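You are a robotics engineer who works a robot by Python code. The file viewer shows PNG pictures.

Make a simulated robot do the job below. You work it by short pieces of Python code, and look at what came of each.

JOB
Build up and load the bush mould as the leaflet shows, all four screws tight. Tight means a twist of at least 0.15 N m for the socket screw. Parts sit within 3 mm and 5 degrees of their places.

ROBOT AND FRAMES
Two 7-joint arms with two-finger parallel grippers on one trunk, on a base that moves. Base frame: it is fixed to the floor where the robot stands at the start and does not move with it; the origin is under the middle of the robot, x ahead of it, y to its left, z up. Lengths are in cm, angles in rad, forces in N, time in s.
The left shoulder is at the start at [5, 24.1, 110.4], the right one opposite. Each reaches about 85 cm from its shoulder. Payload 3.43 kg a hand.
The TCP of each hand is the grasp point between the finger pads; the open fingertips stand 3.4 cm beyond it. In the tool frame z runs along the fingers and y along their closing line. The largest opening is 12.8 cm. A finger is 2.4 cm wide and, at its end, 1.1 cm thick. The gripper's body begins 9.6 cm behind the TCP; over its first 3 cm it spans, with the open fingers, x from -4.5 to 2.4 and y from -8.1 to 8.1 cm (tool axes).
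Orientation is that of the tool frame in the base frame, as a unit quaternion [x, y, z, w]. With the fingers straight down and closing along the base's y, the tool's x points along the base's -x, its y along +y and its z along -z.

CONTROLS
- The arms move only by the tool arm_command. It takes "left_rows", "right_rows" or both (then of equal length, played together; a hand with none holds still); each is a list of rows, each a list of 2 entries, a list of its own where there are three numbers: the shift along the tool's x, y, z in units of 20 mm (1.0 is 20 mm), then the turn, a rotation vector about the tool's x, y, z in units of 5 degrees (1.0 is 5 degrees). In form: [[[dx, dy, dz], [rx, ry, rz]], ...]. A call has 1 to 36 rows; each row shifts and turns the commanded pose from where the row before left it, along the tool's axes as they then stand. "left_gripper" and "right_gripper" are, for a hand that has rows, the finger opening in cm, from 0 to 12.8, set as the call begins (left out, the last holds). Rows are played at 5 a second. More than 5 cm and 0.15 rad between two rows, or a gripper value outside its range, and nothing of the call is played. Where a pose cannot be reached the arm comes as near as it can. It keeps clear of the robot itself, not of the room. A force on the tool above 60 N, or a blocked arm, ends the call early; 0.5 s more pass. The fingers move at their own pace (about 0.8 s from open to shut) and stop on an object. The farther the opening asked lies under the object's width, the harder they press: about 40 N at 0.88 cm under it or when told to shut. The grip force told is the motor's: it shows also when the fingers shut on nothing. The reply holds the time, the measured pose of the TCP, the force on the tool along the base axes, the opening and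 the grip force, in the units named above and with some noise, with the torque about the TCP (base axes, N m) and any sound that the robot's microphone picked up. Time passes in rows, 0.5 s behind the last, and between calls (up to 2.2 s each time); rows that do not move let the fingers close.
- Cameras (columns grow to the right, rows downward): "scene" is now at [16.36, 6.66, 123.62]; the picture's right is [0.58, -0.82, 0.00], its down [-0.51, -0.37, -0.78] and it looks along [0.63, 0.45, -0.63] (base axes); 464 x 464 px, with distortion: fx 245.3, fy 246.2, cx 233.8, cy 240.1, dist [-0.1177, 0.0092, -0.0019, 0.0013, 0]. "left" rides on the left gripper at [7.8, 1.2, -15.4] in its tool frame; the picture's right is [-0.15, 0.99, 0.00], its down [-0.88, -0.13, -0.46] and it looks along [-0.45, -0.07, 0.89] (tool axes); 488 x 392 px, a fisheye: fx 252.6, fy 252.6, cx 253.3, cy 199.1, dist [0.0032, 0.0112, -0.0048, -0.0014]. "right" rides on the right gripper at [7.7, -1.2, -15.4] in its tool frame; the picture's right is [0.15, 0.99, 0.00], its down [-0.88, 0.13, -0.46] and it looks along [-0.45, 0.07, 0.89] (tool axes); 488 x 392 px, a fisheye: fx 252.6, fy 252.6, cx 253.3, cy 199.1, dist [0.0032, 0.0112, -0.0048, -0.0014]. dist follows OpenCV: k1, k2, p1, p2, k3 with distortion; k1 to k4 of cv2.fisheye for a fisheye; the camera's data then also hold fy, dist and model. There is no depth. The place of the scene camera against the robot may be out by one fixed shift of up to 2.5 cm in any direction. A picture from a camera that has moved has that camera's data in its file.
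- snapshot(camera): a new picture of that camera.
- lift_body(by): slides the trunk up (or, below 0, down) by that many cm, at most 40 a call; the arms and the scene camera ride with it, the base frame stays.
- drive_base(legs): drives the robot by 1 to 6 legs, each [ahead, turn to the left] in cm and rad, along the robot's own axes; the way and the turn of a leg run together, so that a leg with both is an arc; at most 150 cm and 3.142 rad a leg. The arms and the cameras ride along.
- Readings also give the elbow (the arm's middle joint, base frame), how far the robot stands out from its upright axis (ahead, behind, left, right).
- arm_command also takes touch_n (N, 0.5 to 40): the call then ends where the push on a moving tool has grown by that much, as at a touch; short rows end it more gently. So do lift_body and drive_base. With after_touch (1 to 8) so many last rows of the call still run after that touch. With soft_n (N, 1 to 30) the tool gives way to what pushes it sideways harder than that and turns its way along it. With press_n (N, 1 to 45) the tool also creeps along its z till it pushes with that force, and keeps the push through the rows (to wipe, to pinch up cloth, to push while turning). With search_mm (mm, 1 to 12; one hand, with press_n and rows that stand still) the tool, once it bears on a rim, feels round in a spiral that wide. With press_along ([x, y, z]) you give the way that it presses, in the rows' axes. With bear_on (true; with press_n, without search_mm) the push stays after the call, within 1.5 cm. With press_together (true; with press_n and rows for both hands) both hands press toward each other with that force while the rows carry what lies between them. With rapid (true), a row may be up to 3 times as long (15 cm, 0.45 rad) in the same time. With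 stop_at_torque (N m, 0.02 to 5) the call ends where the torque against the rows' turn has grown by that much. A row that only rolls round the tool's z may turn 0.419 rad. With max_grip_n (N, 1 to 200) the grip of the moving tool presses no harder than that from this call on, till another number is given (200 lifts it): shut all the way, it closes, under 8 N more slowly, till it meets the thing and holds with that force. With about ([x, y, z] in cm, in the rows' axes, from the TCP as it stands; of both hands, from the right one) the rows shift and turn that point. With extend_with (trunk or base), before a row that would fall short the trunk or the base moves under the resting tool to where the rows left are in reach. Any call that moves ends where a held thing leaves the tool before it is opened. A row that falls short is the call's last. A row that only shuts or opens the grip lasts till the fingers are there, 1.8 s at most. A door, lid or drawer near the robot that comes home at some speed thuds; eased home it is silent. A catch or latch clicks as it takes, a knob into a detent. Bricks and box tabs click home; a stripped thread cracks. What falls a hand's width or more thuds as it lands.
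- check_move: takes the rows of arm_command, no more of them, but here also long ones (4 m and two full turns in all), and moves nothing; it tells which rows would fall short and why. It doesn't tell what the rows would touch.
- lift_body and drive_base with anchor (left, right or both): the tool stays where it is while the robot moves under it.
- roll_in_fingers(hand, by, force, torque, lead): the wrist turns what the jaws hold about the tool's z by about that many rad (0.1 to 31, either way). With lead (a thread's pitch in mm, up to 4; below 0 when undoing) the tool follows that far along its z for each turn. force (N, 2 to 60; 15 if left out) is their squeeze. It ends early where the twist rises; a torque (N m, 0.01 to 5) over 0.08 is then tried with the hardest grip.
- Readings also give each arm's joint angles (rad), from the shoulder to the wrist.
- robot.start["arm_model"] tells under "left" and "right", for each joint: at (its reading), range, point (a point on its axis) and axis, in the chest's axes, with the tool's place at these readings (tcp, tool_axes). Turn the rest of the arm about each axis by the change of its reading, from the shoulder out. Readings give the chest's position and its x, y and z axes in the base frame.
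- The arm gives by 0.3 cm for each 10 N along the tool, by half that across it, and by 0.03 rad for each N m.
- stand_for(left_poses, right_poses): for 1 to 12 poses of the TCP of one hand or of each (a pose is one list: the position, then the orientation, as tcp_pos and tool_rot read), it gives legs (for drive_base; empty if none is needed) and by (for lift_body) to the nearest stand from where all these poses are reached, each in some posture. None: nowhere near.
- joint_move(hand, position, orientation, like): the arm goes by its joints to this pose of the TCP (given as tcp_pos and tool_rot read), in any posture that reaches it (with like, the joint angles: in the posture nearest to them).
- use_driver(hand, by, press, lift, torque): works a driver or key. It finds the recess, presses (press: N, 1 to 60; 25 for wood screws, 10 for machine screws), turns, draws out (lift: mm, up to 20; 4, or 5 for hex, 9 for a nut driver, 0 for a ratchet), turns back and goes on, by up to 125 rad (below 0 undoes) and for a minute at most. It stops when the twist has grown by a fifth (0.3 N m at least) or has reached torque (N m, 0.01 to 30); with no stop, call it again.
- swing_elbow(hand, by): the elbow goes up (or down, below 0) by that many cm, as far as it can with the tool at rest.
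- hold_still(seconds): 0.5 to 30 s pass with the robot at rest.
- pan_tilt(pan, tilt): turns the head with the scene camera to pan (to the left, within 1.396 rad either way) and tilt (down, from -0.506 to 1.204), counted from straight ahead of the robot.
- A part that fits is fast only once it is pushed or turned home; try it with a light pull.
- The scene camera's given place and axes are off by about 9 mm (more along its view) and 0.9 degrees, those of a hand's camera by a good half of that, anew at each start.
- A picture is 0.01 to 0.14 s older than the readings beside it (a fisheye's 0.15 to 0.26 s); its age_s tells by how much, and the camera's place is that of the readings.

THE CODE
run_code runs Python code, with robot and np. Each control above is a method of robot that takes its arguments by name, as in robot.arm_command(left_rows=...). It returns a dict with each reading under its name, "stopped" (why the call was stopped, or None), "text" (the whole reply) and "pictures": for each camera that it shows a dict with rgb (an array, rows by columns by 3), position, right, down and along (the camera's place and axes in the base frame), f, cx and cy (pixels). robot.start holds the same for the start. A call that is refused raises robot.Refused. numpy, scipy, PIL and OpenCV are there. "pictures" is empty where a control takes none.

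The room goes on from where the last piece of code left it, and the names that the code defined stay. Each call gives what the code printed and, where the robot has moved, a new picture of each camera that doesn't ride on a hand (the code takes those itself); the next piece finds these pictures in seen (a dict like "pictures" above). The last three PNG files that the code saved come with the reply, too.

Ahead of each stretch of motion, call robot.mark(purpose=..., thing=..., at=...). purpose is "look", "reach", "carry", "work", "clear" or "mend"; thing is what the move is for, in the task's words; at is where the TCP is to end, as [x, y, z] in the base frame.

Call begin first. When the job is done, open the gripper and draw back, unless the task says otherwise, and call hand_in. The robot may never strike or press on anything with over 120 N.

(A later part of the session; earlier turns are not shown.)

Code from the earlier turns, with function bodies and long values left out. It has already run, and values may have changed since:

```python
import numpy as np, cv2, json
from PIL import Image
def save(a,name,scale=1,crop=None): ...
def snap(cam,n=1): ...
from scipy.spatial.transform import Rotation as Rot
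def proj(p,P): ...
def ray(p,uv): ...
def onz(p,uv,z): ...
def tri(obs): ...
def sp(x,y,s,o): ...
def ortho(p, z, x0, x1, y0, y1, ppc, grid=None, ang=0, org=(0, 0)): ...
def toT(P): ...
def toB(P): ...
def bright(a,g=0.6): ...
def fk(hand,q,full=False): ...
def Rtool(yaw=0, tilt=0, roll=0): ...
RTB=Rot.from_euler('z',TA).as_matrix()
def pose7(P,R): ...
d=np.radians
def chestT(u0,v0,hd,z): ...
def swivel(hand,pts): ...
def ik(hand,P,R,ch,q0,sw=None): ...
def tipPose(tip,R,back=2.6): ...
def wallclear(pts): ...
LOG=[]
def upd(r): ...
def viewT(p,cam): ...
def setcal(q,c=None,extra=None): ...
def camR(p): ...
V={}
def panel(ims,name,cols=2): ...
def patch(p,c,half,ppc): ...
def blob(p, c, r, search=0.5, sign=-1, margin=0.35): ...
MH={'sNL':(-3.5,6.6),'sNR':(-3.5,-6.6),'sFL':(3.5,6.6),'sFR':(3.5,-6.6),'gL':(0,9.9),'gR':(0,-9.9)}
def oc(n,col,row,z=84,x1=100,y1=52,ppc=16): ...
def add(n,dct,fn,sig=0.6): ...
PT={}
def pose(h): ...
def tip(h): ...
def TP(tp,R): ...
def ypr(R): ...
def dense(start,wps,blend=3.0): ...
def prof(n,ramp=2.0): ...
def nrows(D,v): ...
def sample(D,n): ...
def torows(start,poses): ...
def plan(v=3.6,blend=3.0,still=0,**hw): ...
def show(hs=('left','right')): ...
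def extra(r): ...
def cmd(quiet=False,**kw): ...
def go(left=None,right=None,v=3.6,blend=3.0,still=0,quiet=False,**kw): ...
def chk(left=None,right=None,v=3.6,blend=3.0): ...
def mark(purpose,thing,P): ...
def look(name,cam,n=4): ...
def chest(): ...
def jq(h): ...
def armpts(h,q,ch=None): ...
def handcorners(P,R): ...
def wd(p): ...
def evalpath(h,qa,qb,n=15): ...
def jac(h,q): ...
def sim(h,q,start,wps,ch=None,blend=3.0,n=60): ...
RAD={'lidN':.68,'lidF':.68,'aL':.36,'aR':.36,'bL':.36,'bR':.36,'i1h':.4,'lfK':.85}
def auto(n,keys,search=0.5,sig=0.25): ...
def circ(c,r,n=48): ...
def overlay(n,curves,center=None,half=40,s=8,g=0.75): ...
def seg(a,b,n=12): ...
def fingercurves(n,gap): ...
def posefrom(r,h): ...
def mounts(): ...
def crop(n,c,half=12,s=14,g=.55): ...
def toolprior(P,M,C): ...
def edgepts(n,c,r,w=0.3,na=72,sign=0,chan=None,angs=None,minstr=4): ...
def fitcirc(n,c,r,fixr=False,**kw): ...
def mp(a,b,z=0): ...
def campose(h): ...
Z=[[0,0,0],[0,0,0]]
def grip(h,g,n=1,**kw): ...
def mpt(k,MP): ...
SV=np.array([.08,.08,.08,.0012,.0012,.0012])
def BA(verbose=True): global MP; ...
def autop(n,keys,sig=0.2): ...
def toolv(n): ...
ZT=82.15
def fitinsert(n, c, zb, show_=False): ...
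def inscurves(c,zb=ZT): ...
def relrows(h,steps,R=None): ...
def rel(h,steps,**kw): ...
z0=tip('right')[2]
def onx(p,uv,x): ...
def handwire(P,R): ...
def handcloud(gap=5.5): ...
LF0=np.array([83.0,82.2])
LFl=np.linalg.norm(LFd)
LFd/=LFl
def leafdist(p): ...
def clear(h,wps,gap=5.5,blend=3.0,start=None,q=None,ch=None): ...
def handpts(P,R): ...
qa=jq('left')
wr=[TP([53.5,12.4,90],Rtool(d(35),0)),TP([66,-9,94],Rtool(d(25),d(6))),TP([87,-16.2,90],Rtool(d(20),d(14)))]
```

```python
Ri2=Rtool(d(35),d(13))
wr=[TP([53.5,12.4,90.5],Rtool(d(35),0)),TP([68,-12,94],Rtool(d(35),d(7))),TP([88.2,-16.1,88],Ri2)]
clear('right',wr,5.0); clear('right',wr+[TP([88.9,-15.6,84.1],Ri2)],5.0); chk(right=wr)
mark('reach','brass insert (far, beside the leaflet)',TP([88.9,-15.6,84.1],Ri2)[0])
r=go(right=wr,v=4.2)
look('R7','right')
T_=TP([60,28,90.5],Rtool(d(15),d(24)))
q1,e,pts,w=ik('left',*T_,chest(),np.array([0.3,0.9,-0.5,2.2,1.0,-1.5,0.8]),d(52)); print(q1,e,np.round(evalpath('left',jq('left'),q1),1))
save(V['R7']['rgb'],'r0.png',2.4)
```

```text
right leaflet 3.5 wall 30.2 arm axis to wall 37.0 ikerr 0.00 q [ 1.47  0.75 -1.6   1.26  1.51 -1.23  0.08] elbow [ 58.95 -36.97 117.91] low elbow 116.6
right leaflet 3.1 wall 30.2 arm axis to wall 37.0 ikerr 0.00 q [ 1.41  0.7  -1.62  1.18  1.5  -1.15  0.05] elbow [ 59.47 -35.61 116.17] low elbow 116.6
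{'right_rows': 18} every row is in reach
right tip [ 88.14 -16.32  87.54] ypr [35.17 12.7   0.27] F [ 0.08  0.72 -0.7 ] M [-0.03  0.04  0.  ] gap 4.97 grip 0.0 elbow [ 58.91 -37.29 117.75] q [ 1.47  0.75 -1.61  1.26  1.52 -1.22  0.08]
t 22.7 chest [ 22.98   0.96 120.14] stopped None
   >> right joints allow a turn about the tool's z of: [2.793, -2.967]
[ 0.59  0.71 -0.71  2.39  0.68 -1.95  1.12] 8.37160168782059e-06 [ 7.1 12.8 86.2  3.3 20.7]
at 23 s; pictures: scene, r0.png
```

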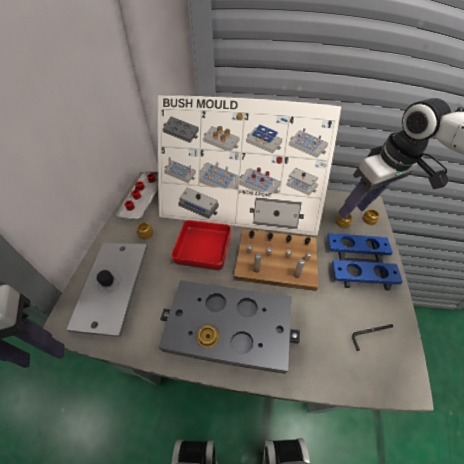

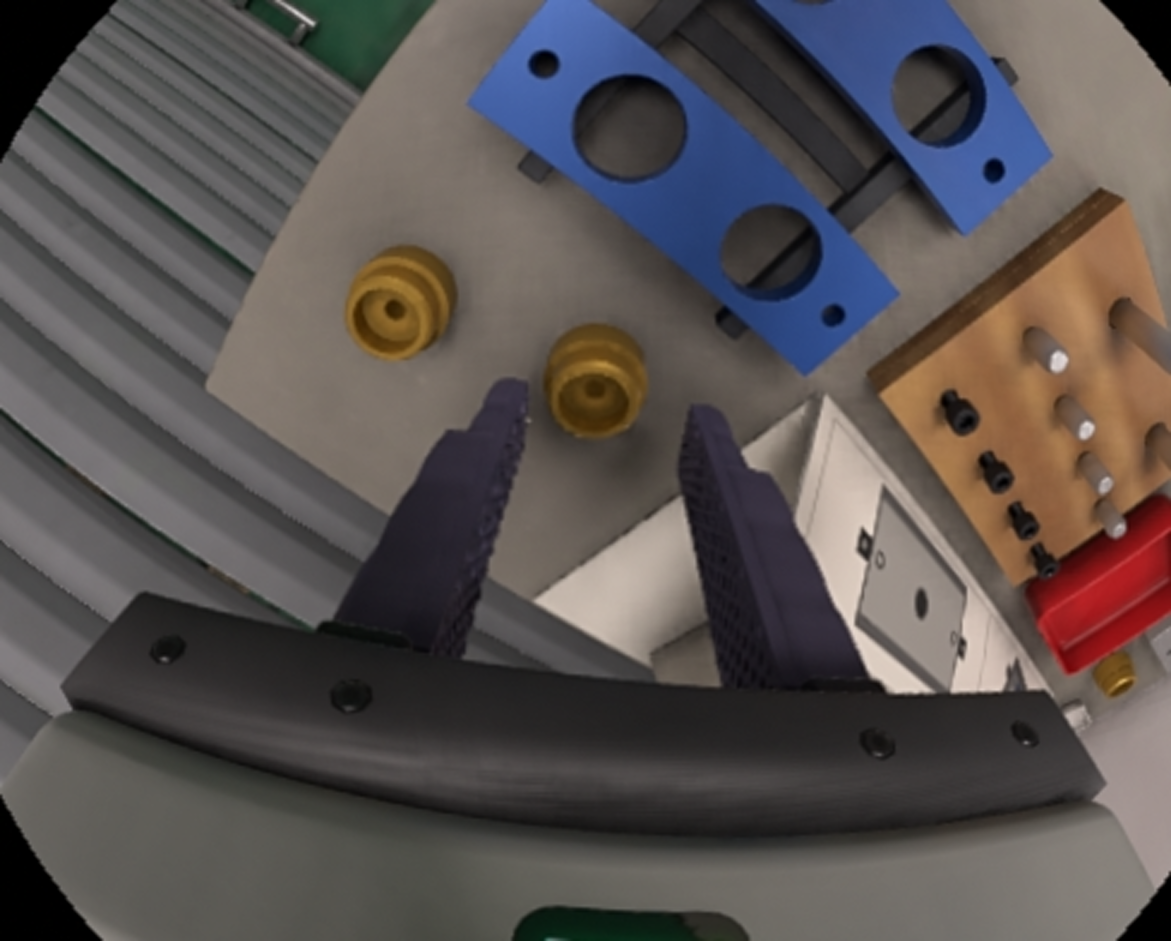

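```python
def jmove(h,T_,q):
    r=upd(robot.joint_move(hand=h,position=[float(x) for x in toB(T_[0])],orientation=[float(x) for x in Rot.from_matrix(RTB@T_[1]).as_quat()],like=[float(x) for x in q]))
    show(h); extra(r); return r
mark('reach','brass insert (left)',TP([76.8,34.8,84.2],Rtool(d(12),d(22)))[0])
r=jmove('left',T_,q1)
look('L3','left'); look('S4','scene')
save(V['L3']['rgb'],'l0.png',2.4)
```

```text
left tip [59.94 27.97 90.44] ypr [14.84 23.91 -0.19] F [-0.15  0.17  0.1 ] M [ 0.02  0.03 -0.05] gap 5.5 grip 0.1 elbow [ 34.73  48.41 101.77] q [ 0.63  0.75 -0.76  2.39  0.71 -1.91  1.16]
t 25.1 chest [ 23.03   0.96 120.43] stopped None
at 25 s; pictures: scene, l0.png
```

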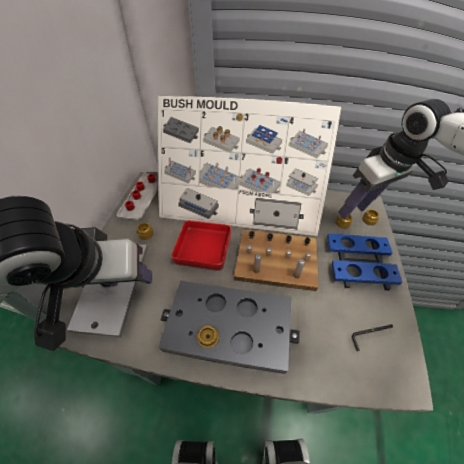

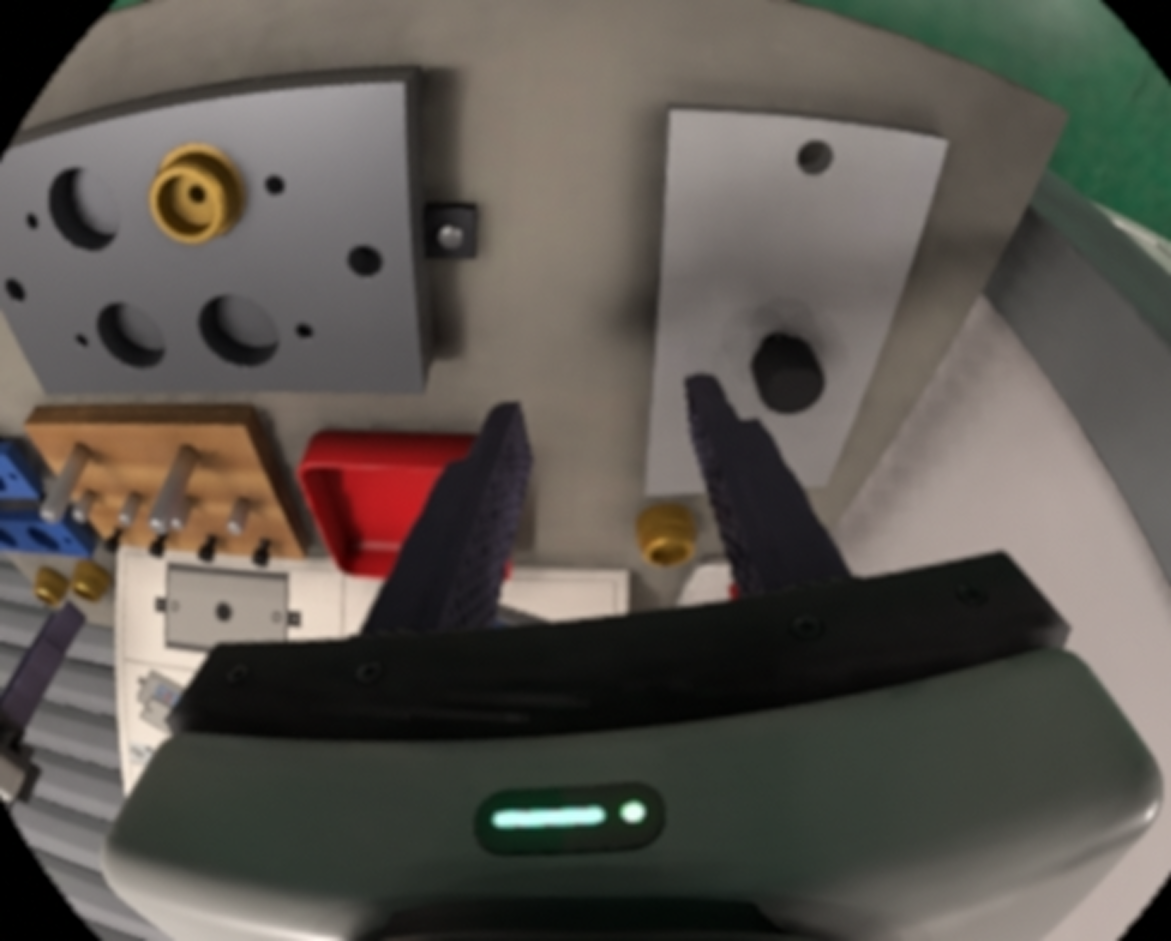

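```python
auto('L3',['sNL','sNR','sFL','sFR','gL','gR','lidN']); autop('L3',['NR','FL','FR'])
auto('R7',['aL','bL','bR']); auto('S4',list(k for k in MH if k[0]!='p')+['lidN','aL','aR','bL','bR'][1:])
add('L3',dict(tFL=(1069,115),lidc2=(669,108),lidc1=(948,141),lfBL=(629,570),lfK=(224,611),lfL=(294,618),lfR=(161,605)),lambda c,r:sp(c,r,2.4,(0,0)),0.6)
add('R7',dict(c4=(1056,360),c3=(1085,428),c2=(1103,483),c1=(1116,526),lfK=(921,603),lfR=(865,543),lfL=(962,648),lfBR=(824,394),wFR=(1123,202)),lambda c,r:sp(c,r,2.4,(0,0)),0.6)
add('R7',dict(s4=(964,420),s3=(1000,479),s2=(1027,529),s1=(1048,568)),lambda c,r:sp(c,r,2.4,(0,0)),0.6)
dd=BA(['L3','R7','S4'])
for n in ('R7','S1','S4'):
    print(n,'i2',fitinsert(n,PT['i2'],ZT)); print(n,'i3',fitinsert(n,PT['i3'],ZT))
print(fitinsert('L3',PT['i4'],ZT),PT['i4']); print(fitinsert('R1',PT['i4'],ZT))
print(PT['tFL'],PT['tFR'])
panel([bright(cv2.resize(V['L3']['rgb'][20:240,360:488],None,fx=4,fy=4,interpolation=cv2.INTER_CUBIC)),bright(cv2.resize(V['L2']['rgb'][0:220,360:488],None,fx=4,fy=4,interpolation=cv2.INTER_CUBIC)),bright(cv2.resize(V['L1']['rgb'][100:320,250:378],None,fx=4,fy=4,interpolation=cv2.INTER_CUBIC))],'a.png',3)
```

```text
L3 sNL off [ 0.26 -0.3 ] r 0.37 con -114 rms 1.9 
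L3 sNR off [ 0.18 -0.34] r 0.32 con -110 rms 2.4 
L3 sFL off [ 0.31 -0.38] r 0.33 con -92 rms 2.4 
L3 sFR off [ 0.2  -0.41] r 0.31 con -83 rms 2.3 
L3 gL off [ 0.32 -0.32] r 0.68 con -88 rms 1.9 
L3 gR off [ 0.17 -0.42] r 0.63 con -95 rms 3.5 
L3 lidN off [ 0.4 -0.2] r 0.73 con -99 rms 2.9 
L3 NR off [ 0.19 -0.26] (54, 0.018)
L3 FL off [ 0.24 -0.34] (65, 0.013)
L3 FR off [ 0.19 -0.35] (59, 0.015)
R7 aL off [-0.09 -0.05] r 0.44 con -97 rms 3.6 
R7 bL off [-0.1  0. ] r 0.43 con -69 rms 4.2 
R7 bR off [ 0.02 -0.12] r 0.45 con -103 rms 6.0 
S4 sNL off [0.03 0.02] r 0.36 con -60 rms 4.4 
S4 sNR off [-0.01 -0.  ] r 0.39 con -118 rms 2.9 
S4 sFL off [ 0.01 -0.01] r 0.34 con -76 rms 3.8 
S4 sFR off [-0.04  0.  ] r 0.35 con -99 rms 2.7 
S4 gL off [-0.12 -0.02] r 0.74 con -57 rms 4.3 
S4 gR off [-0.1   0.02] r 0.75 con -83 rms 7.9 
S4 aL off [-0.01  0.03] r 0.37 con -101 rms 3.2 
S4 aR off [-0.03  0.02] r 0.37 con -69 rms 3.0 
S4 bL off [-0.01  0.02] r 0.36 con -73 rms 2.7 
S4 bR off [-0.03  0.02] r 0.40 con -55 rms 3.4 
scene0 [-0.62 -0.15  1.78] [ 0.32 -0.24  0.75] sd [0.14 0.18 0.16] [0.13 0.11 0.09]
scene [-0.7  -0.32  1.84] [ 0.34 -0.23  0.77] sd [0.09 0.13 0.13] [0.12 0.09 0.07]
left [-0.01  0.59 -0.81] [0.05 0.07 0.15] sd [0.03 0.09 0.12] [0.1  0.07 0.06]
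right [0.1  0.13 0.73] [-0.03 -0.09  0.03] sd [0.03 0.09 0.12] [0.09 0.07 0.06]
mould [56.858, 9.245, 85.311, -0.002, 3.388, 6.382, 9.566, 3.094] sd [0.07 0.04 0.13 0.   0.01 0.01 0.02 0.01]
L3 17 rms 0.25 extra [ 0.19 -0.13 -0.05] [ 0.09  0.14 -0.11] {}
R7 16 rms 0.20 extra [-0.02  0.02 -0.  ] [-0.01 -0.01  0.01] {}
S4 10 rms 0.16 extra [ 0.   -0.01 -0.  ] [0.   0.01 0.  ] {}
R7 i2 {'hole': array([ 88.99, -16.28]), 'inner far': (array([ 88.93, -16.07,   1.31]), 38, 0.014), 'outer far': (array([ 88.92, -16.04,   1.65]), 40, 0.012), 'foot near': (array([ 89.03, -15.98,   1.96]), 40, 0.005)}
R7 i3 {'hole': array([ 91.49, -23.75]), 'inner far': (array([ 91.5 , -23.74,   1.28]), 40, 0.006), 'outer far': (array([ 91.41, -23.74,   1.65]), 40, 0.005), 'foot near': (array([ 91.53, -23.71,   1.96]), 40, 0.007)}
S1 i2 {'hole': array([ 87.81, -15.96]), 'inner far': (array([ 88.82, -15.95,   1.24]), 40, 0.017), 'outer far': (array([ 88.64, -15.89,   1.65]), 40, 0.017), 'foot near': (array([ 88.62, -15.62,   1.96]), 20, 0.01)}
S1 i3 {'hole': array([ 90.65, -23.34]), 'inner far': (array([ 91.3 , -23.62,   1.26]), 40, 0.015), 'outer far': (array([ 91.21, -23.59,   1.65]), 40, 0.006), 'foot near': (array([ 91.3 , -23.64,   1.96]), 40, 0.015)}
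S4 i2 {'hole': array([ 89.27, -16.21]), 'inner far': (array([ 88.77, -15.85,   1.36]), 15, 0.005), 'outer far': (array([ 88.92, -15.89,   1.65]), 9, 0.004), 'foot near': (array([ 88.75, -15.89,   1.96]), 35, 0.01)}
S4 i3 {'hole': array([ 91.83, -24.05]), 'inner far': (array([ 91.35, -23.64,   1.25]), 40, 0.008), 'outer far': (array([ 91.24, -23.56,   1.65]), 40, 0.011), 'foot near': (array([ 91.3 , -23.63,   1.96]), 37, 0.01)}
{'hole': array([76.85, 35.37]), 'inner far': (array([77.19, 34.72,  1.2 ]), 40, 0.023), 'outer far': (array([77.03, 34.73,  1.65]), 40, 0.033), 'foot near': None} [76.87 34.69 85.07]
{'hole': array([77.1 , 34.82]), 'inner far': (array([77.03, 34.82,  1.25]), 40, 0.007), 'outer far': (array([76.95, 34.76,  1.65]), 40, 0.013), 'foot near': (array([77.01, 34.83,  1.96]), 40, 0.009)}
[46.13 48.14 82.27] [ 45.88 -29.5   82.24]
at 25 s; pictures: a.png
```

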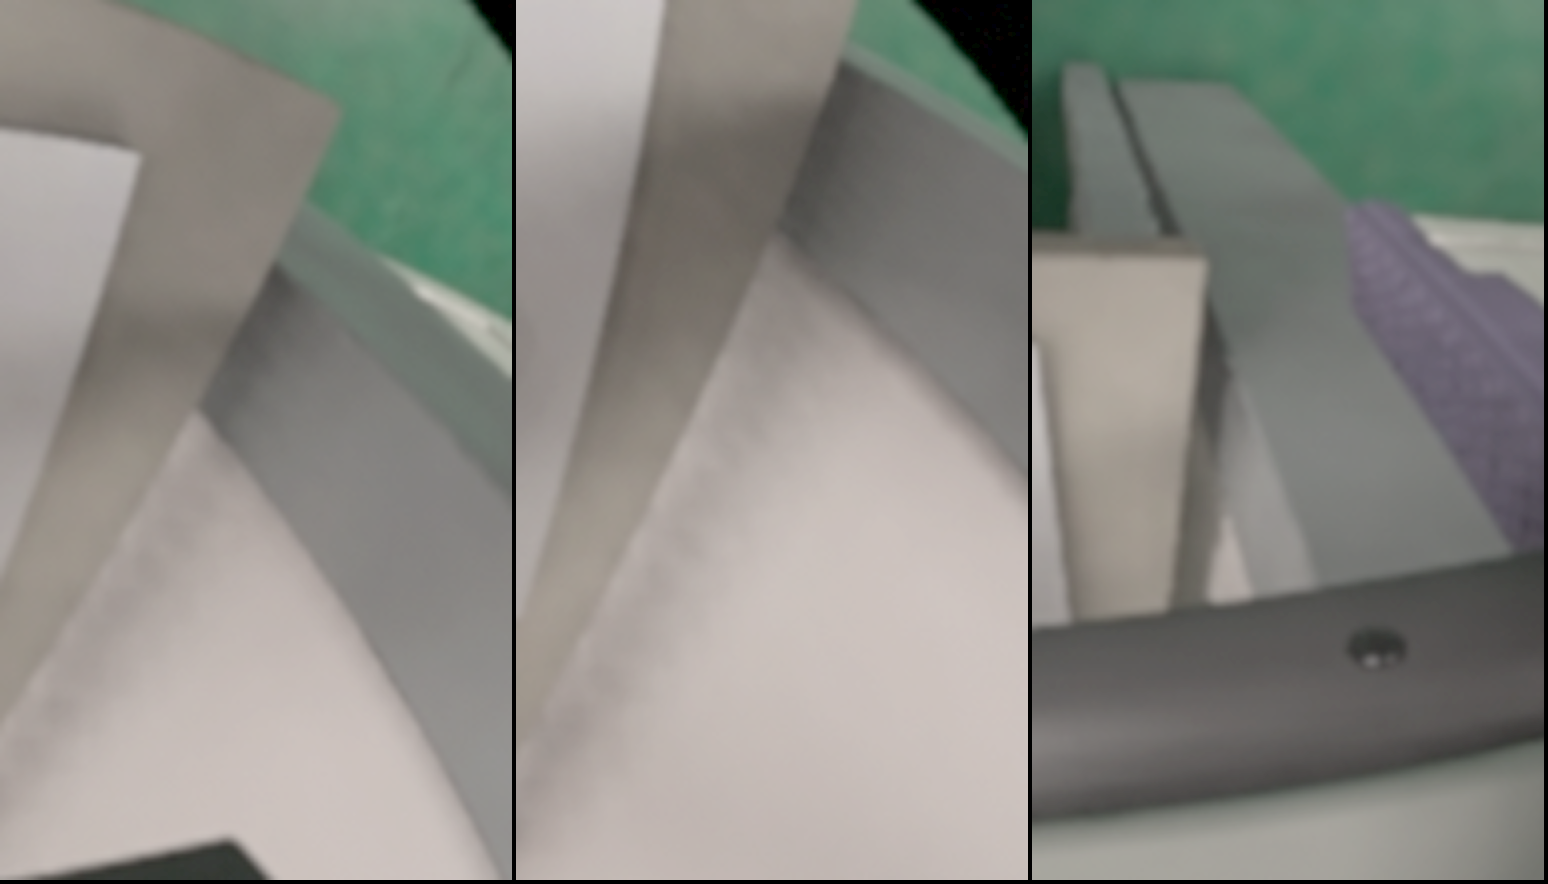

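```python
def vline(obs):
    A=[];b=[]
    for n,uv in obs:
        r=ray(V[n],uv)[0]; nn=np.array([-r[1],r[0]]); nn/=np.linalg.norm(nn); A.append(nn); b.append(nn@V[n]['position'][:2])
    x=np.linalg.lstsq(np.array(A),np.array(b),rcond=None)[0]; return x,np.array(A)@x-b
print(vline([('L3',sp(400,375,4,(360,20))),('L2',sp(414,110,4,(360,0))),('L1',sp(268,550,4,(250,100)))]))
print(vline([('L3',sp(330,590,4,(360,20))),('L2',sp(404,380,4,(360,0))),('L1',sp(218,585,4,(250,100)))]))
SV[:]=[.11,.11,.11,.002,.002,.002]
ZT=82.25
for k,c in (('i2',[88.9,-16]),('i3',[91.45,-23.7])): print(k,fitinsert('R7',c,ZT))
P,R=toolv('R7'); print(P+3.4*R[:,2],ypr(R),tip('right'))
P,R=toolv('L3'); print(P+3.4*R[:,2],ypr(R),tip('left'))
Ri4=Rtool(d(10),d(20))
wl=[TP([68,31,90],Rtool(d(12),d(22))),TP([76.3,34.6,87.5],Ri4)]
clear('left',wl); clear('left',wl+[TP([77.2,34.8,84.2],Ri4)])
```

```text
(array([51.7 , 50.16]), array([-0.02,  0.01,  0.  ]))
(array([58.15, 50.46]), array([-0.07,  0.06,  0.01]))
i2 {'hole': array([ 88.95, -16.33]), 'inner far': (array([ 88.94, -16.05,   1.29]), 40, 0.009), 'outer far': (array([ 88.87, -16.09,   1.65]), 40, 0.014), 'foot near': (array([ 89.  , -16.01,   1.96]), 40, 0.01)}
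i3 {'hole': array([ 91.43, -23.75]), 'inner far': (array([ 91.44, -23.74,   1.27]), 40, 0.007), 'outer far': (array([ 91.34, -23.74,   1.65]), 40, 0.006), 'foot near': (array([ 91.51, -23.75,   1.96]), 40, 0.009)}
[ 88.07 -16.15  87.44] [35.24 12.69  0.26] [ 88.16 -16.32  87.54]
[59.94 28.21 90.44] [15.05 23.94 -0.1 ] [59.94 27.97 90.44]
left leaflet 7.1 wall 8.8 arm axis to wall 7.6 ikerr 0.00 q [ 0.86  0.61 -0.77  1.63  0.78 -1.61  0.65] elbow [ 41.26  45.69 104.52] low elbow 102.2
left leaflet 4.7 wall 8.6 arm axis to wall 7.6 ikerr 0.00 q [ 0.83  0.59 -0.8   1.55  0.75 -1.53  0.62] elbow [ 41.12  45.03 103.58] low elbow 102.2
at 25 s; pictures: none, as the robot has not moved
```

```python
def wd(p): return np.hypot(np.maximum(51.5-p[...,0],0),np.maximum(50.0-p[...,1],0))
def wallclear(pts):
    return min(wd(np.linspace(pts[1],pts[3],15)).min(),wd(np.linspace(pts[3],pts[5],15)).min())
def plan(v=3.6,blend=3.0,still=0,frm={},**hw):
    s={h:(toolv(frm[h]) if h in frm else pose(h)) for h in hw}
    D={h:dense(s[h],w,blend) for h,w in hw.items()}
    n=max(nrows(x,v) for x in D.values())
    return {h+'_rows':torows(s[h],sample(D[h],n))+[[[0,0,0],[0,0,0]]]*still for h in D}
def go(left=None,right=None,v=3.6,blend=3.0,still=0,quiet=False,frm={},**kw):
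    hw={h:w for h,w in (('left',left),('right',right)) if w is not None}
    p=plan(v,blend,still,frm,**hw)
    t=robot.check_move(**p)['text']
    if 'every row' not in t: raise RuntimeError(t)
    return cmd(quiet=quiet,**p,**kw)
fw=lambda yaw:np.array([np.cos(d(yaw)),np.sin(d(yaw)),0])
g2=np.array([88.93,-16.04,84.17])+0.2*fw(35)
wr=[TP(g2+[0,0,1.8],Ri2),TP(g2,Ri2)]
mark('reach','brass inserts (far and left)',wr[-1][0])
r=go(left=wl,right=wr,frm={'right':'R7'},left_gripper=5.0)
look('R8','right'); look('L4','left')
panel([V['R8']['rgb'],V['L4']['rgb']],'a.png')
save(np.array(Image.open('a.png')),'a.png',1.6)
print(fitinsert('L4',[77.05,34.8],ZT)); P,R=toolv('L4'); print(P+3.4*R[:,2],ypr(R))
print(fitinsert('R8',[88.93,-16.04],ZT)); P,R=toolv('R8'); print(P+3.4*R[:,2],ypr(R))
```

```text
left tip [76.32 34.74 87.54] ypr [10.16 19.94  0.12] F [ 0.28 -0.11  0.2 ] M [-0.01 -0.03 -0.03] gap 5.01 grip 0.0 elbow [ 41.46  45.79 105.24] q [ 0.89  0.63 -0.81  1.63  0.81 -1.6   0.67]
right tip [ 89.21 -15.95  84.44] ypr [35.2  13.21 -0.01] F [-0.02  0.22 -0.8 ] M [ 0.02  0.04 -0.02] gap 4.97 grip 0.0 elbow [ 59.3  -35.95 116.04] q [ 1.41  0.7  -1.61  1.17  1.5  -1.16  0.04]
t 27.2 chest [ 23.04   0.96 120.38] stopped None
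   >> left joints allow a turn about the tool's z of: [3.84, -3.316] | right joints allow a turn about the tool's z of: [2.967, -2.967]
{'hole': array([77.1 , 34.97]), 'inner far': (array([77.33, 34.84,  1.28]), 40, 0.007), 'outer far': (array([77.26, 34.84,  1.65]), 40, 0.012), 'foot near': (array([77.4 , 34.84,  1.96]), 40, 0.008)}
[76.52 34.85 87.72] [10.28 20.03  0.21]
{'hole': array([ 88.55, -16.  ]), 'inner far': (array([ 88.96, -16.13,   1.28]), 36, 0.012), 'outer far': (array([ 88.84, -16.2 ,   1.65]), 40, 0.007), 'foot near': (array([ 89.01, -16.08,   1.96]), 40, 0.005)}
[ 89.29 -15.87  84.22] [35.28 13.21 -0.02]
at 27 s; pictures: scene, a.png
```

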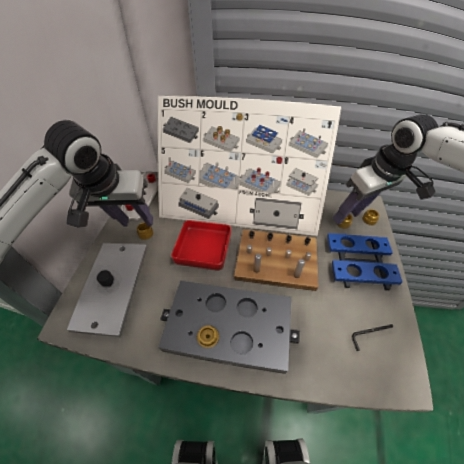

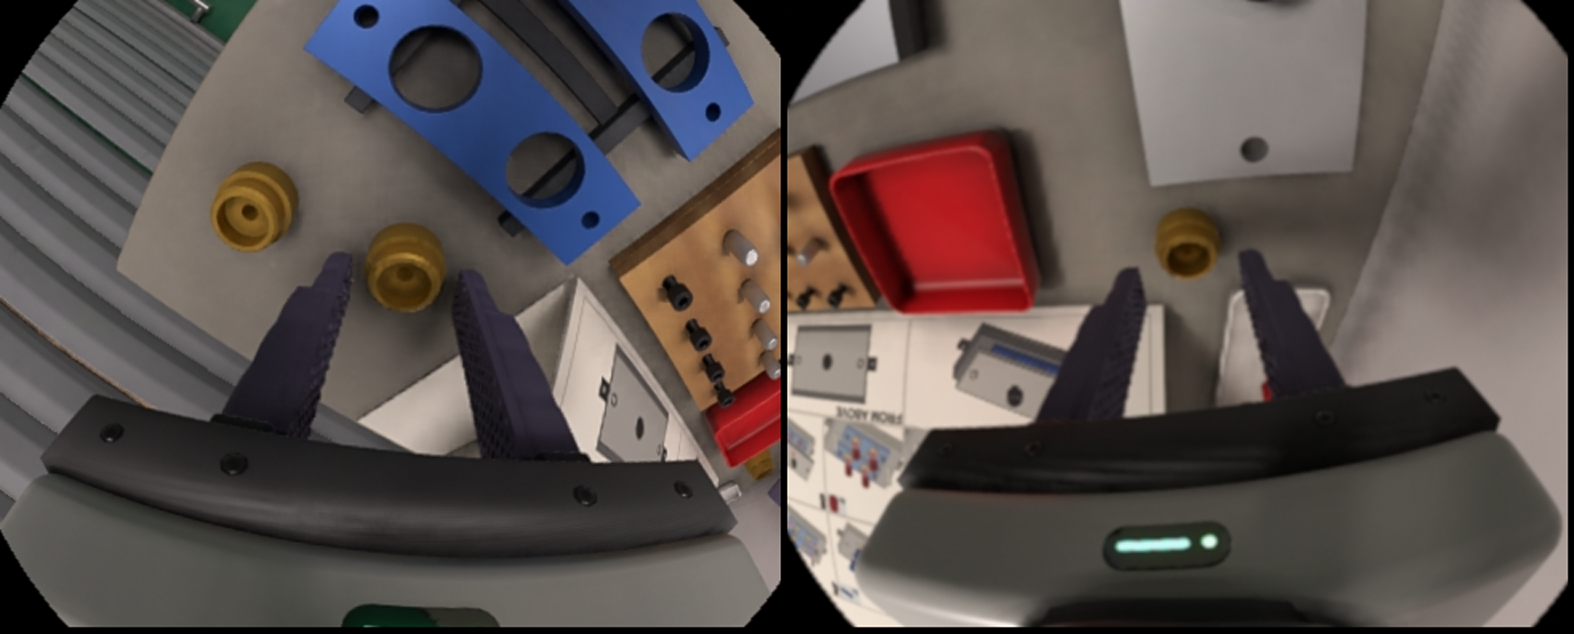

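```python
RAD.update(aL=.42,aR=.42,bL=.42,bR=.42,lidN=.73,lidF=.73)
auto('R8',['aL','bL','bR']); auto('L4',['lidF'])
add('R8',dict(c4=(751,256),c3=(764,303),lfBR=(577,277),lfR=(604,390),lfK=(639,429),s4=(683,299),s3=(702,342)),lambda c,r:sp(c,r,1.6,(0,0)),0.6)
add('L4',dict(lfK=(827-787.2,361),lfL=(873-787.2,363),lfBL=(1164-787.2,305),lfI=(1015-787.2,396)),lambda c,r:sp(c,r,1.6,(0,0)),0.7)
dd=BA(['R7','R8','L3','L4'])
print(fitinsert('L4',[77.05,34.8],ZT)); P,R=toolv('L4'); print(P+3.4*R[:,2],ypr(R))
print(fitinsert('R8',[88.93,-16.04],ZT)); P,R=toolv('R8'); print(P+3.4*R[:,2],ypr(R))
print(PT['tFL'],PT['tFR'])
```

```text
R8 aL off [ 0.08 -0.09] r 0.44 con -96 rms 3.2 
R8 bL off [ 0.06 -0.1 ] r 0.44 con -70 rms 3.3 
R8 bR off [ 0.07 -0.03] r 0.45 con -105 rms 16.9 
L4 lidF off [0.21 0.04] r 0.76 con -79 rms 2.3 
scene0 [-0.6  -0.14  1.71] [ 0.33 -0.25  0.74] sd [0.16 0.2  0.19] [0.14 0.13 0.11]
scene [-0.68 -0.32  1.79] [ 0.34 -0.24  0.75] sd [0.1  0.15 0.16] [0.13 0.11 0.09]
left [-0.    0.57 -0.85] [0.05 0.06 0.14] sd [0.03 0.09 0.14] [0.11 0.08 0.07]
right [0.09 0.11 0.7 ] [-0.02 -0.09  0.03] sd [0.03 0.09 0.14] [0.1  0.08 0.07]
mould [56.852, 9.238, 85.304, -0.002, 3.392, 6.388, 9.576, 3.098] sd [0.09 0.04 0.15 0.   0.01 0.01 0.02 0.01]
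R7 16 rms 0.26 extra [-0.07  0.03  0.01] [-0.04  0.01  0.01] {}
R8 10 rms 0.22 extra [ 0.03  0.05 -0.02] [ 0.01 -0.03  0.02] {}
L3 17 rms 0.23 extra [ 0.19 -0.11 -0.04] [ 0.12  0.18 -0.15] {}
L4 5 rms 0.24 extra [-0.03 -0.15 -0.06] [ 0.08 -0.04  0.04] {}
{'hole': array([76.85, 34.92]), 'inner far': (array([77.08, 34.79,  1.27]), 40, 0.01), 'outer far': (array([76.99, 34.79,  1.65]), 40, 0.015), 'foot near': (array([77.18, 34.8 ,  1.96]), 40, 0.012)}
[76.36 34.81 87.63] [10.23 19.95  0.23]
{'hole': array([ 88.88, -16.42]), 'inner far': (array([ 88.96, -16.1 ,   1.28]), 36, 0.012), 'outer far': (array([ 88.85, -16.17,   1.65]), 40, 0.006), 'foot near': (array([ 89.  , -16.06,   1.96]), 40, 0.007)}
[ 89.29 -15.84  84.27] [35.25 13.2  -0.03]
[46.09 48.14 82.29] [ 45.87 -29.57  82.22]
at 27 s; pictures: none, as the robot has not moved
```

```python
g4=np.array([77.06,34.79,84.33])+0.45*fw(10)
p=plan(v=1.2,frm={'left':'L4'},left=[TP(g4+[-.2,0,1.6],Ri4),TP(g4,Ri4)])
n=len(p['left_rows']); print(n)
r=cmd(left_rows=p['left_rows']+[Z],right_rows=[Z]*(n+1),right_gripper=0,max_grip_n=25)
look('L5','left'); look('R9','right')
auto('L5',['lidF']); auto('R9',['aL','bL'])
dd=BA(['L5','R9'])
print(fitinsert('L5',[77.05,34.8],ZT)); P,R=toolv('L5'); print(P+3.4*R[:,2],ypr(R))
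print(fitinsert('R9',[88.93,-16.04],ZT)); P,R=toolv('R9'); print(P+3.4*R[:,2],ypr(R))
panel([overlay('R9',inscurves([88.93,-16.09],ZT),half=45,s=8),overlay('L5',inscurves([77.06,34.79],ZT),half=45,s=8)],'a.png')
```

```text
5
left tip [77.55 34.77 84.37] ypr [10.17 20.08  0.2 ] F [ 0.39 -0.37 -0.9 ] M [-0.02 -0.   -0.03] gap 5.01 grip 0.0 elbow [ 41.83  45.23 104.32] q [ 0.87  0.59 -0.84  1.54  0.76 -1.52  0.64]
right tip [ 89.19 -15.94  84.46] ypr [34.78 13.05 -0.01] F [-0.28 -0.43  0.3 ] M [-0.02 -0.03  0.  ] gap 3.3 grip 24.0 elbow [ 59.3  -35.95 116.04] q [ 1.41  0.7  -1.61  1.17  1.5  -1.16  0.05]
t 29.2 chest [ 23.04   0.96 120.38] stopped None
   >> left joints allow a turn about the tool's z of: [3.84, -3.316] | right joints allow a turn about the tool's z of: [2.967, -2.967]
L5 lidF off [ 0.17 -0.15] r 0.75 con -75 rms 3.5 
R9 aL off [-0.08 -0.01] r 0.44 con -95 rms 3.7 
R9 bL off [-0.   -0.01] r 0.44 con -69 rms 3.4 
scene0 [-0.61 -0.13  1.69] [ 0.36 -0.22  0.75] sd [0.16 0.2  0.19] [0.14 0.13 0.11]
scene [-0.68 -0.31  1.77] [ 0.37 -0.21  0.77] sd [0.1  0.15 0.16] [0.13 0.11 0.09]
left [ 0.01  0.56 -0.88] [0.02 0.05 0.16] sd [0.03 0.09 0.14] [0.11 0.08 0.07]
right [0.09 0.1  0.69] [-0.04 -0.12  0.05] sd [0.03 0.09 0.14] [0.1  0.08 0.06]
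mould [56.856, 9.217, 85.321, -0.002, 3.392, 6.389, 9.576, 3.098] sd [0.09 0.04 0.15 0.   0.01 0.01 0.02 0.01]
L5 1 rms 0.04 extra [ 0.11 -0.08 -0.06] [0.03 0.04 0.01] {}
R9 2 rms 0.07 extra [ 0.04 -0.02  0.08] [-0.01 -0.01 -0.  ] {}
{'hole': array([76.88, 34.87]), 'inner far': (array([77.07, 34.8 ,  1.26]), 40, 0.007), 'outer far': (array([76.96, 34.8 ,  1.65]), 40, 0.018), 'foot near': (array([77.19, 34.79,  1.96]), 40, 0.013)}
[77.63 34.83 84.25] [10.27 20.02  0.2 ]
{'hole': array([ 88.52, -15.95]), 'inner far': (array([ 89.03, -16.11,   1.26]), 29, 0.01), 'outer far': (array([ 88.91, -16.22,   1.65]), 40, 0.007), 'foot near': (array([ 89.04, -16.11,   1.96]), 40, 0.006)}
[ 89.29 -15.88  84.36] [34.91 13.13 -0.09]
at 29 s; pictures: scene, a.png
```

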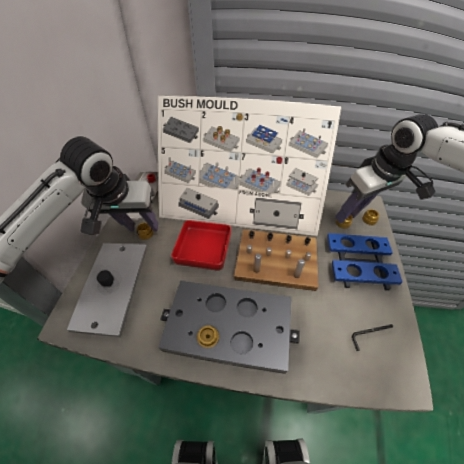

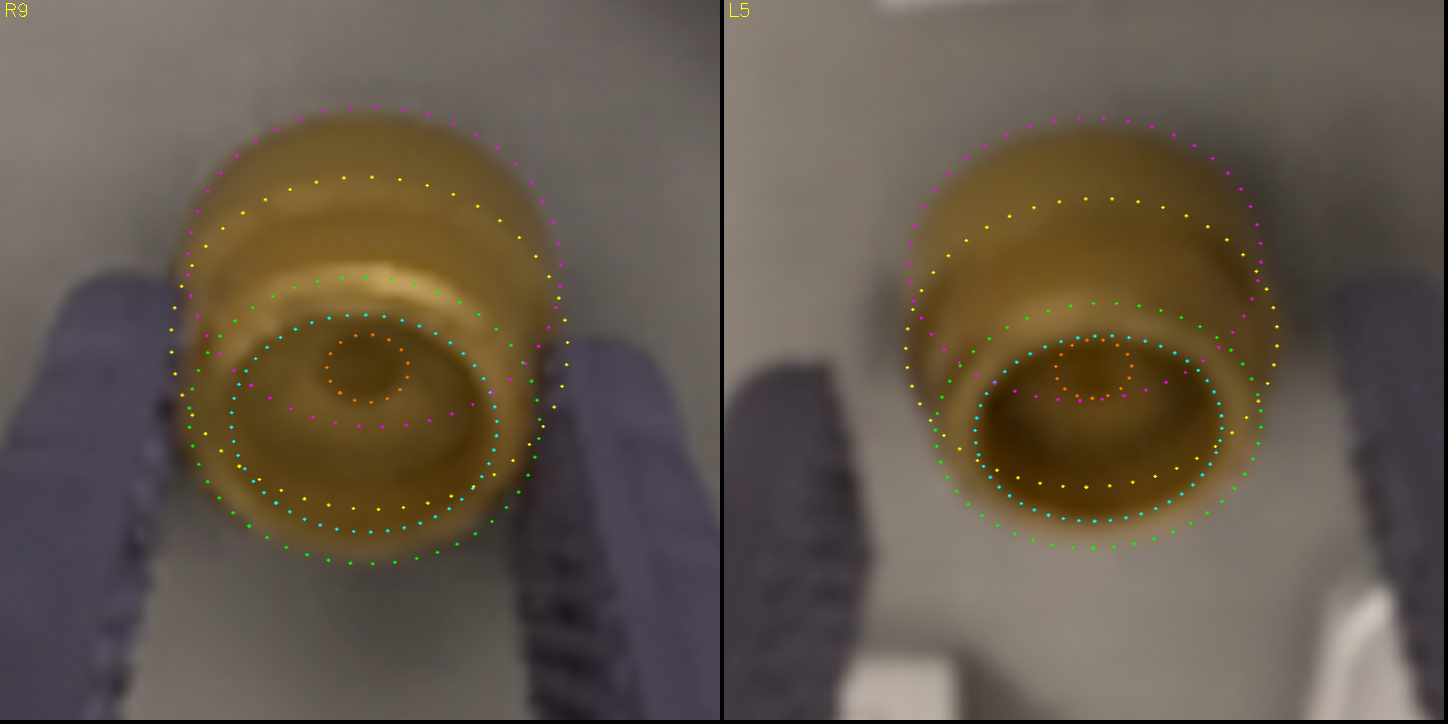

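```python
HELD={}
def sethold(h,view,X):
    P,R=toolv(view); HELD[h]=R.T@(np.array(X,float)-P); HELD[h+'R']=R.T.copy()
def holdpose(h,X,R): return (np.array(X,float)-R@HELD[h],R)
sethold('right','R9',[88.97,-16.14,ZT])
Rp=Rtool(d(40),d(13.1)); t=PT['pNR']
wr=[holdpose('right',[88.5,-16.4,87.5],Rtool(d(35),d(13.1))),holdpose('right',[68,-13,88.5],Rp),holdpose('right',[t[0],t[1]-1,87.8],Rp),holdpose('right',[t[0],t[1],t[2]+.6],Rp)]
clear('right',wr,3.3)
p=plan(v=4,frm={'right':'R9'},right=wr); n=len(p['right_rows']); print(n,robot.check_move(**p)['text'])
mark('carry','brass insert to the near right pocket',holdpose('right',t-[0,0,1.5],Rp)[0])
r=cmd(left_rows=[Z]*n,left_gripper=0,max_grip_n=25,**p)
look('R10','right'); look('L6','left')
save(V['R10']['rgb'],'r0.png',2.4)
```

```text
right leaflet 4.1 wall 39.1 arm axis to wall 48.0 ikerr 0.00 q [ 1.43  0.31 -1.69  2.24  1.14 -1.49  1.43] elbow [ 62.86 -24.19 116.05] low elbow 116.4
15 every row is in reach
left tip [77.52 34.81 84.4 ] ypr [10.01 20.03  0.11] F [ 0.55  2.15 -0.3 ] M [0.   0.   0.01] gap 3.26 grip 21.8 elbow [ 41.5   45.52 104.19] q [ 0.87  0.6  -0.85  1.54  0.77 -1.51  0.64]
right tip [53.68  6.35 88.17] ypr [39.97 12.99  0.23] F [-0.32  0.02 -1.3 ] M [-0.02  0.01 -0.01] gap 3.3 grip 23.8 elbow [ 62.67 -24.81 115.97] q [ 1.43  0.32 -1.68  2.24  1.14 -1.49  1.42]
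t 32.6 chest [ 23.02   0.97 120.33] stopped None
   >> left joints allow a turn about the tool's z of: [3.84, -3.316] | right joints allow a turn about the tool's z of: [1.92, -4.712]
at 33 s; pictures: scene, r0.png
```

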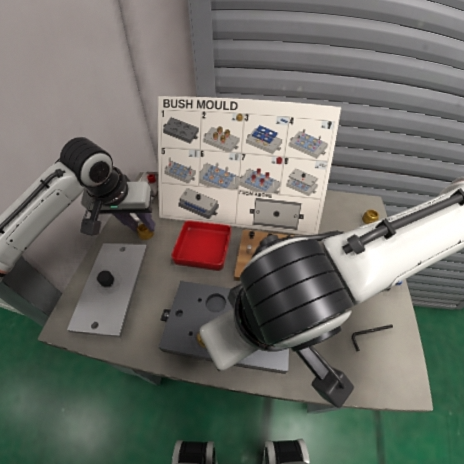

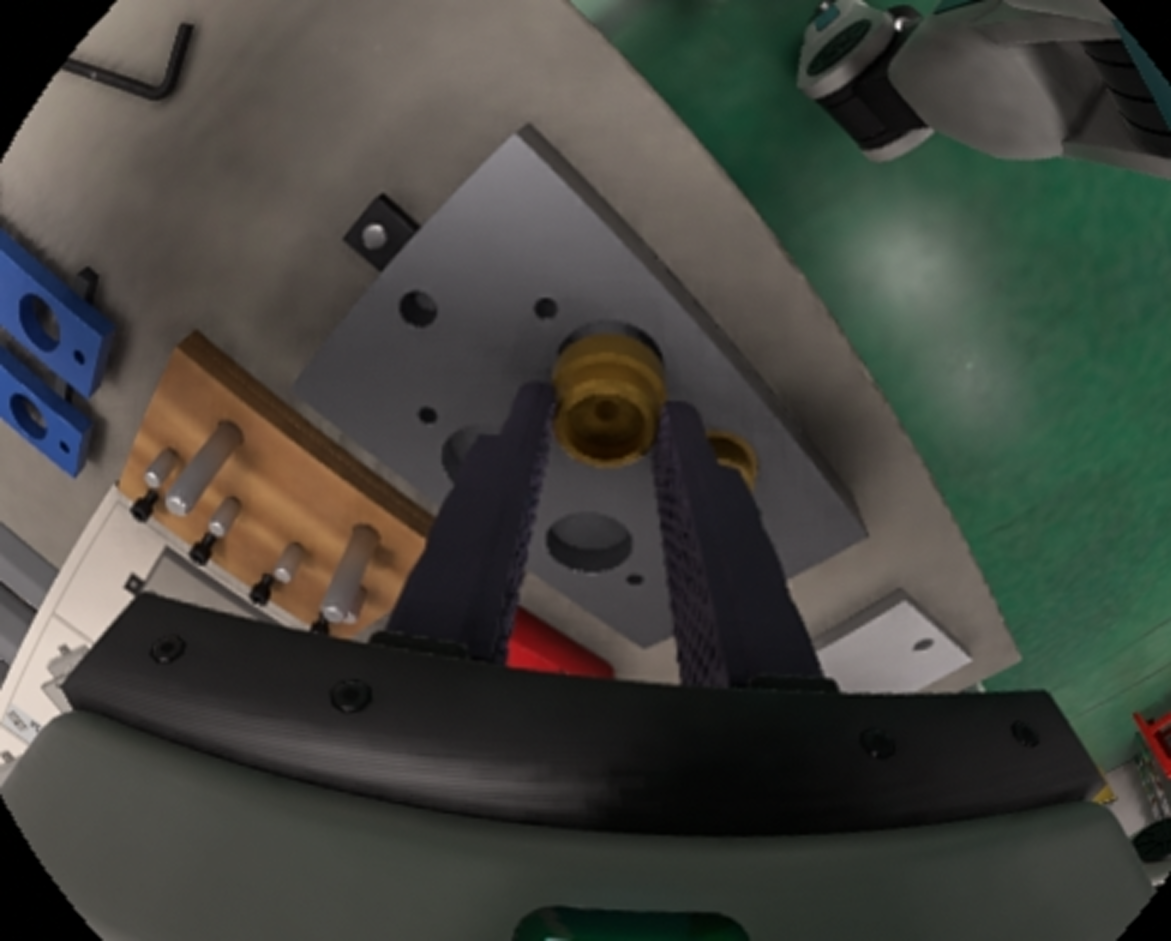

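```python
auto('R10',['sNR','sFR','sFL','gR','lidN','aL','bL']); autop('R10',['FL']); auto('L6',['lidF'])
add('R10',dict(g2=(178,504),g1=(336,611),c4=(156,478),c3=(219,526),c2=(284,575),wFR=(177,346),tFL=(1021,659)),lambda c,r:sp(c,r,2.4,(0,0)),0.7)
dd=BA(['R10','L6'])
def heldnow(h,n):
    P,R=toolv(n); return P+R@HELD[h]
def inscheck(h,n,pk):
    X=heldnow(h,n); o=fitinsert(n,X,X[2]); print('model',X,'pocket',PT[pk]); print(o)
    c=np.mean([o[k][0][:2] for k in ('inner far','outer far','foot near')],0); print('measured',c,'correction',PT[pk][:2]-c)
    return overlay(n,inscurves(c,X[2])+[circ(PT[pk],2.01)],half=40,s=9),PT[pk][:2]-c,X[2]-PT[pk][2]
im,dc,hz=inscheck('right','R10','pNR'); print(hz)
o=fitinsert('L6',[77.05,34.8],ZT); print(o)
panel([im,overlay('L6',inscurves(o['inner far'][0],ZT),half=40,s=9)],'a.png')
```

```text
R10 sNR off [-0.22 -0.  ] r 0.39 con -52 rms 3.6 
R10 sFR off [-0.32  0.02] r 0.38 con -55 rms 2.1 
R10 sFL off [-0.31 -0.14] r 0.38 con -54 rms 1.9 
R10 gR off [-0.3   0.08] r 0.71 con -52 rms 4.8 
R10 lidN off [-0.25 -0.4 ] r 0.68 con -93 rms 4.9 
R10 aL off [-0.53  0.32] r 0.39 con -65 rms 2.3 
R10 bL off [-0.69  0.34] r 0.39 con -70 rms 2.4 
R10 FL off [-0.34 -0.12] (72, 0.017)
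L6 lidF off [0.02 0.06] r 0.76 con -74 rms 3.0 
scene0 [-0.6  -0.1   1.69] [ 0.35 -0.22  0.74] sd [0.16 0.2  0.18] [0.14 0.12 0.11]
scene [-0.67 -0.29  1.78] [ 0.37 -0.22  0.76] sd [0.1  0.15 0.15] [0.13 0.1  0.09]
left [ 0.    0.56 -0.89] [0.03 0.06 0.16] sd [0.03 0.09 0.13] [0.11 0.08 0.07]
right [0.1  0.1  0.67] [-0.04 -0.16  0.05] sd [0.03 0.09 0.13] [0.1  0.08 0.06]
mould [56.847, 9.216, 85.291, -0.002, 3.395, 6.392, 9.579, 3.098] sd [0.08 0.04 0.14 0.   0.01 0.01 0.02 0.01]
R10 15 rms 0.33 extra [-0.08  0.15 -0.18] [-0.03 -0.13  0.02] {}
L6 1 rms 0.01 extra [-0.04 -0.02  0.  ] [ 0.01 -0.01 -0.01] {}
model [53.37  6.1  86.29] pocket [53.44  6.13 85.29]
{'hole': array([53.17,  6.2 ]), 'inner far': (array([53.43,  6.1 ,  1.25]), 39, 0.011), 'outer far': (array([53.35,  6.02,  1.65]), 40, 0.011), 'foot near': (array([53.41,  6.11,  1.96]), 40, 0.015)}
measured [53.4   6.08] correction [0.04 0.05]
0.9966475807411115
{'hole': array([76.84, 34.62]), 'inner far': (array([77.13, 34.69,  1.27]), 40, 0.015), 'outer far': (array([77.03, 34.71,  1.65]), 40, 0.012), 'foot near': (array([77.22, 34.7 ,  1.96]), 40, 0.009)}
at 33 s; pictures: a.png
```

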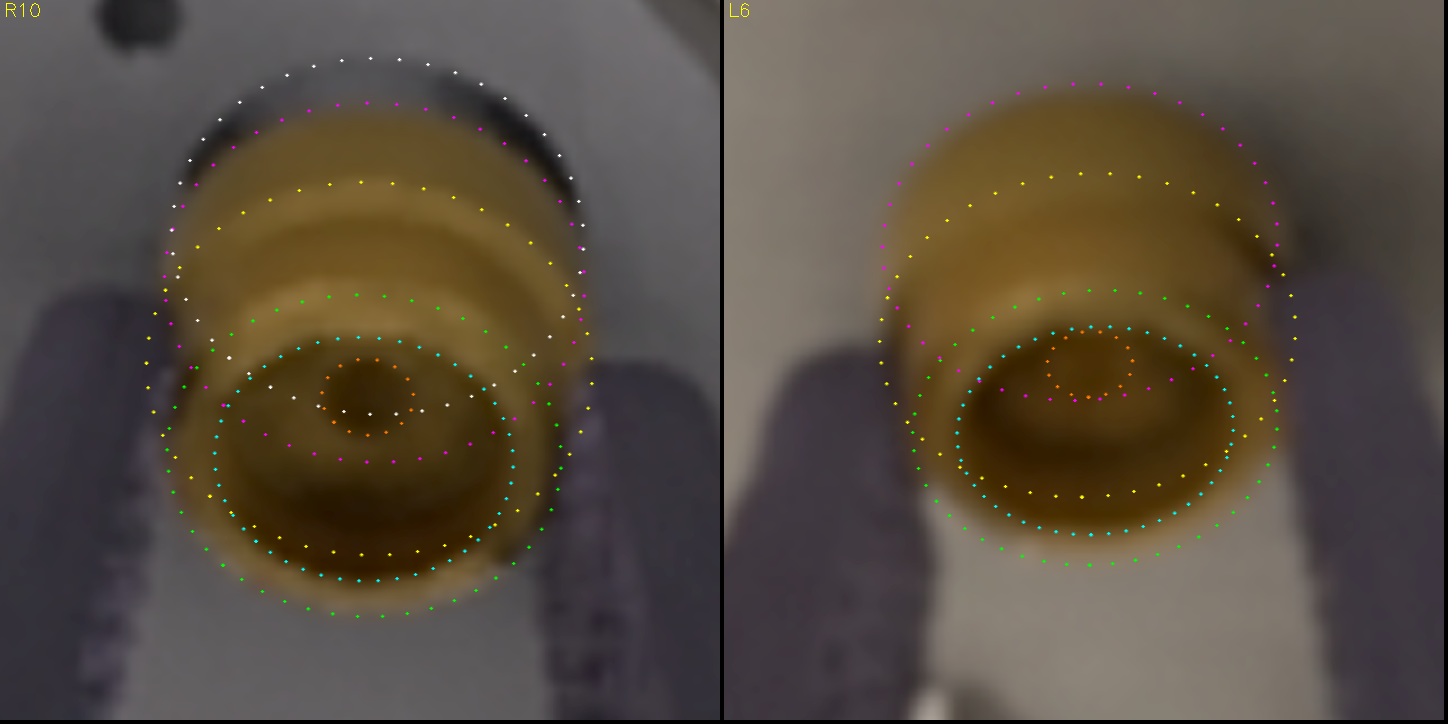

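```python
sethold('left','L6',[77.12,34.7,ZT])
z0=tip('right')[2]
r=rel('right',[[.04,.05,-.45]]+[[0,0,-.4]]*4+[[0,0,-.2]]*3,touch_n=5)
print('sunk',z0-tip('right')[2])
```

```text
right tip [53.74  6.4  87.24] ypr [39.98 13.05  0.32] F [ 0.02 -0.22 -0.6 ] M [ 0.01 -0.    0.01] gap 3.24 grip 22.2 elbow [ 62.74 -24.34 115.43] q [ 1.41  0.32 -1.7   2.23  1.12 -1.48  1.42]
t 33.9 chest [ 23.01   0.96 120.33] stopped stopped in row 4 (right hand): the force on the tool changed by as much as was asked; the commanded pose now lies on the row's line, as far along as the tool got
   >> right joints allow a turn about the tool's z of: [1.92, -4.712] | stopped in row 4 (right hand): the force on the tool changed by as much as was asked; the commanded pose now lies on the row's line, as far along as the tool got
sunk 0.9291885351946263
at 34 s; pictures: scene
```

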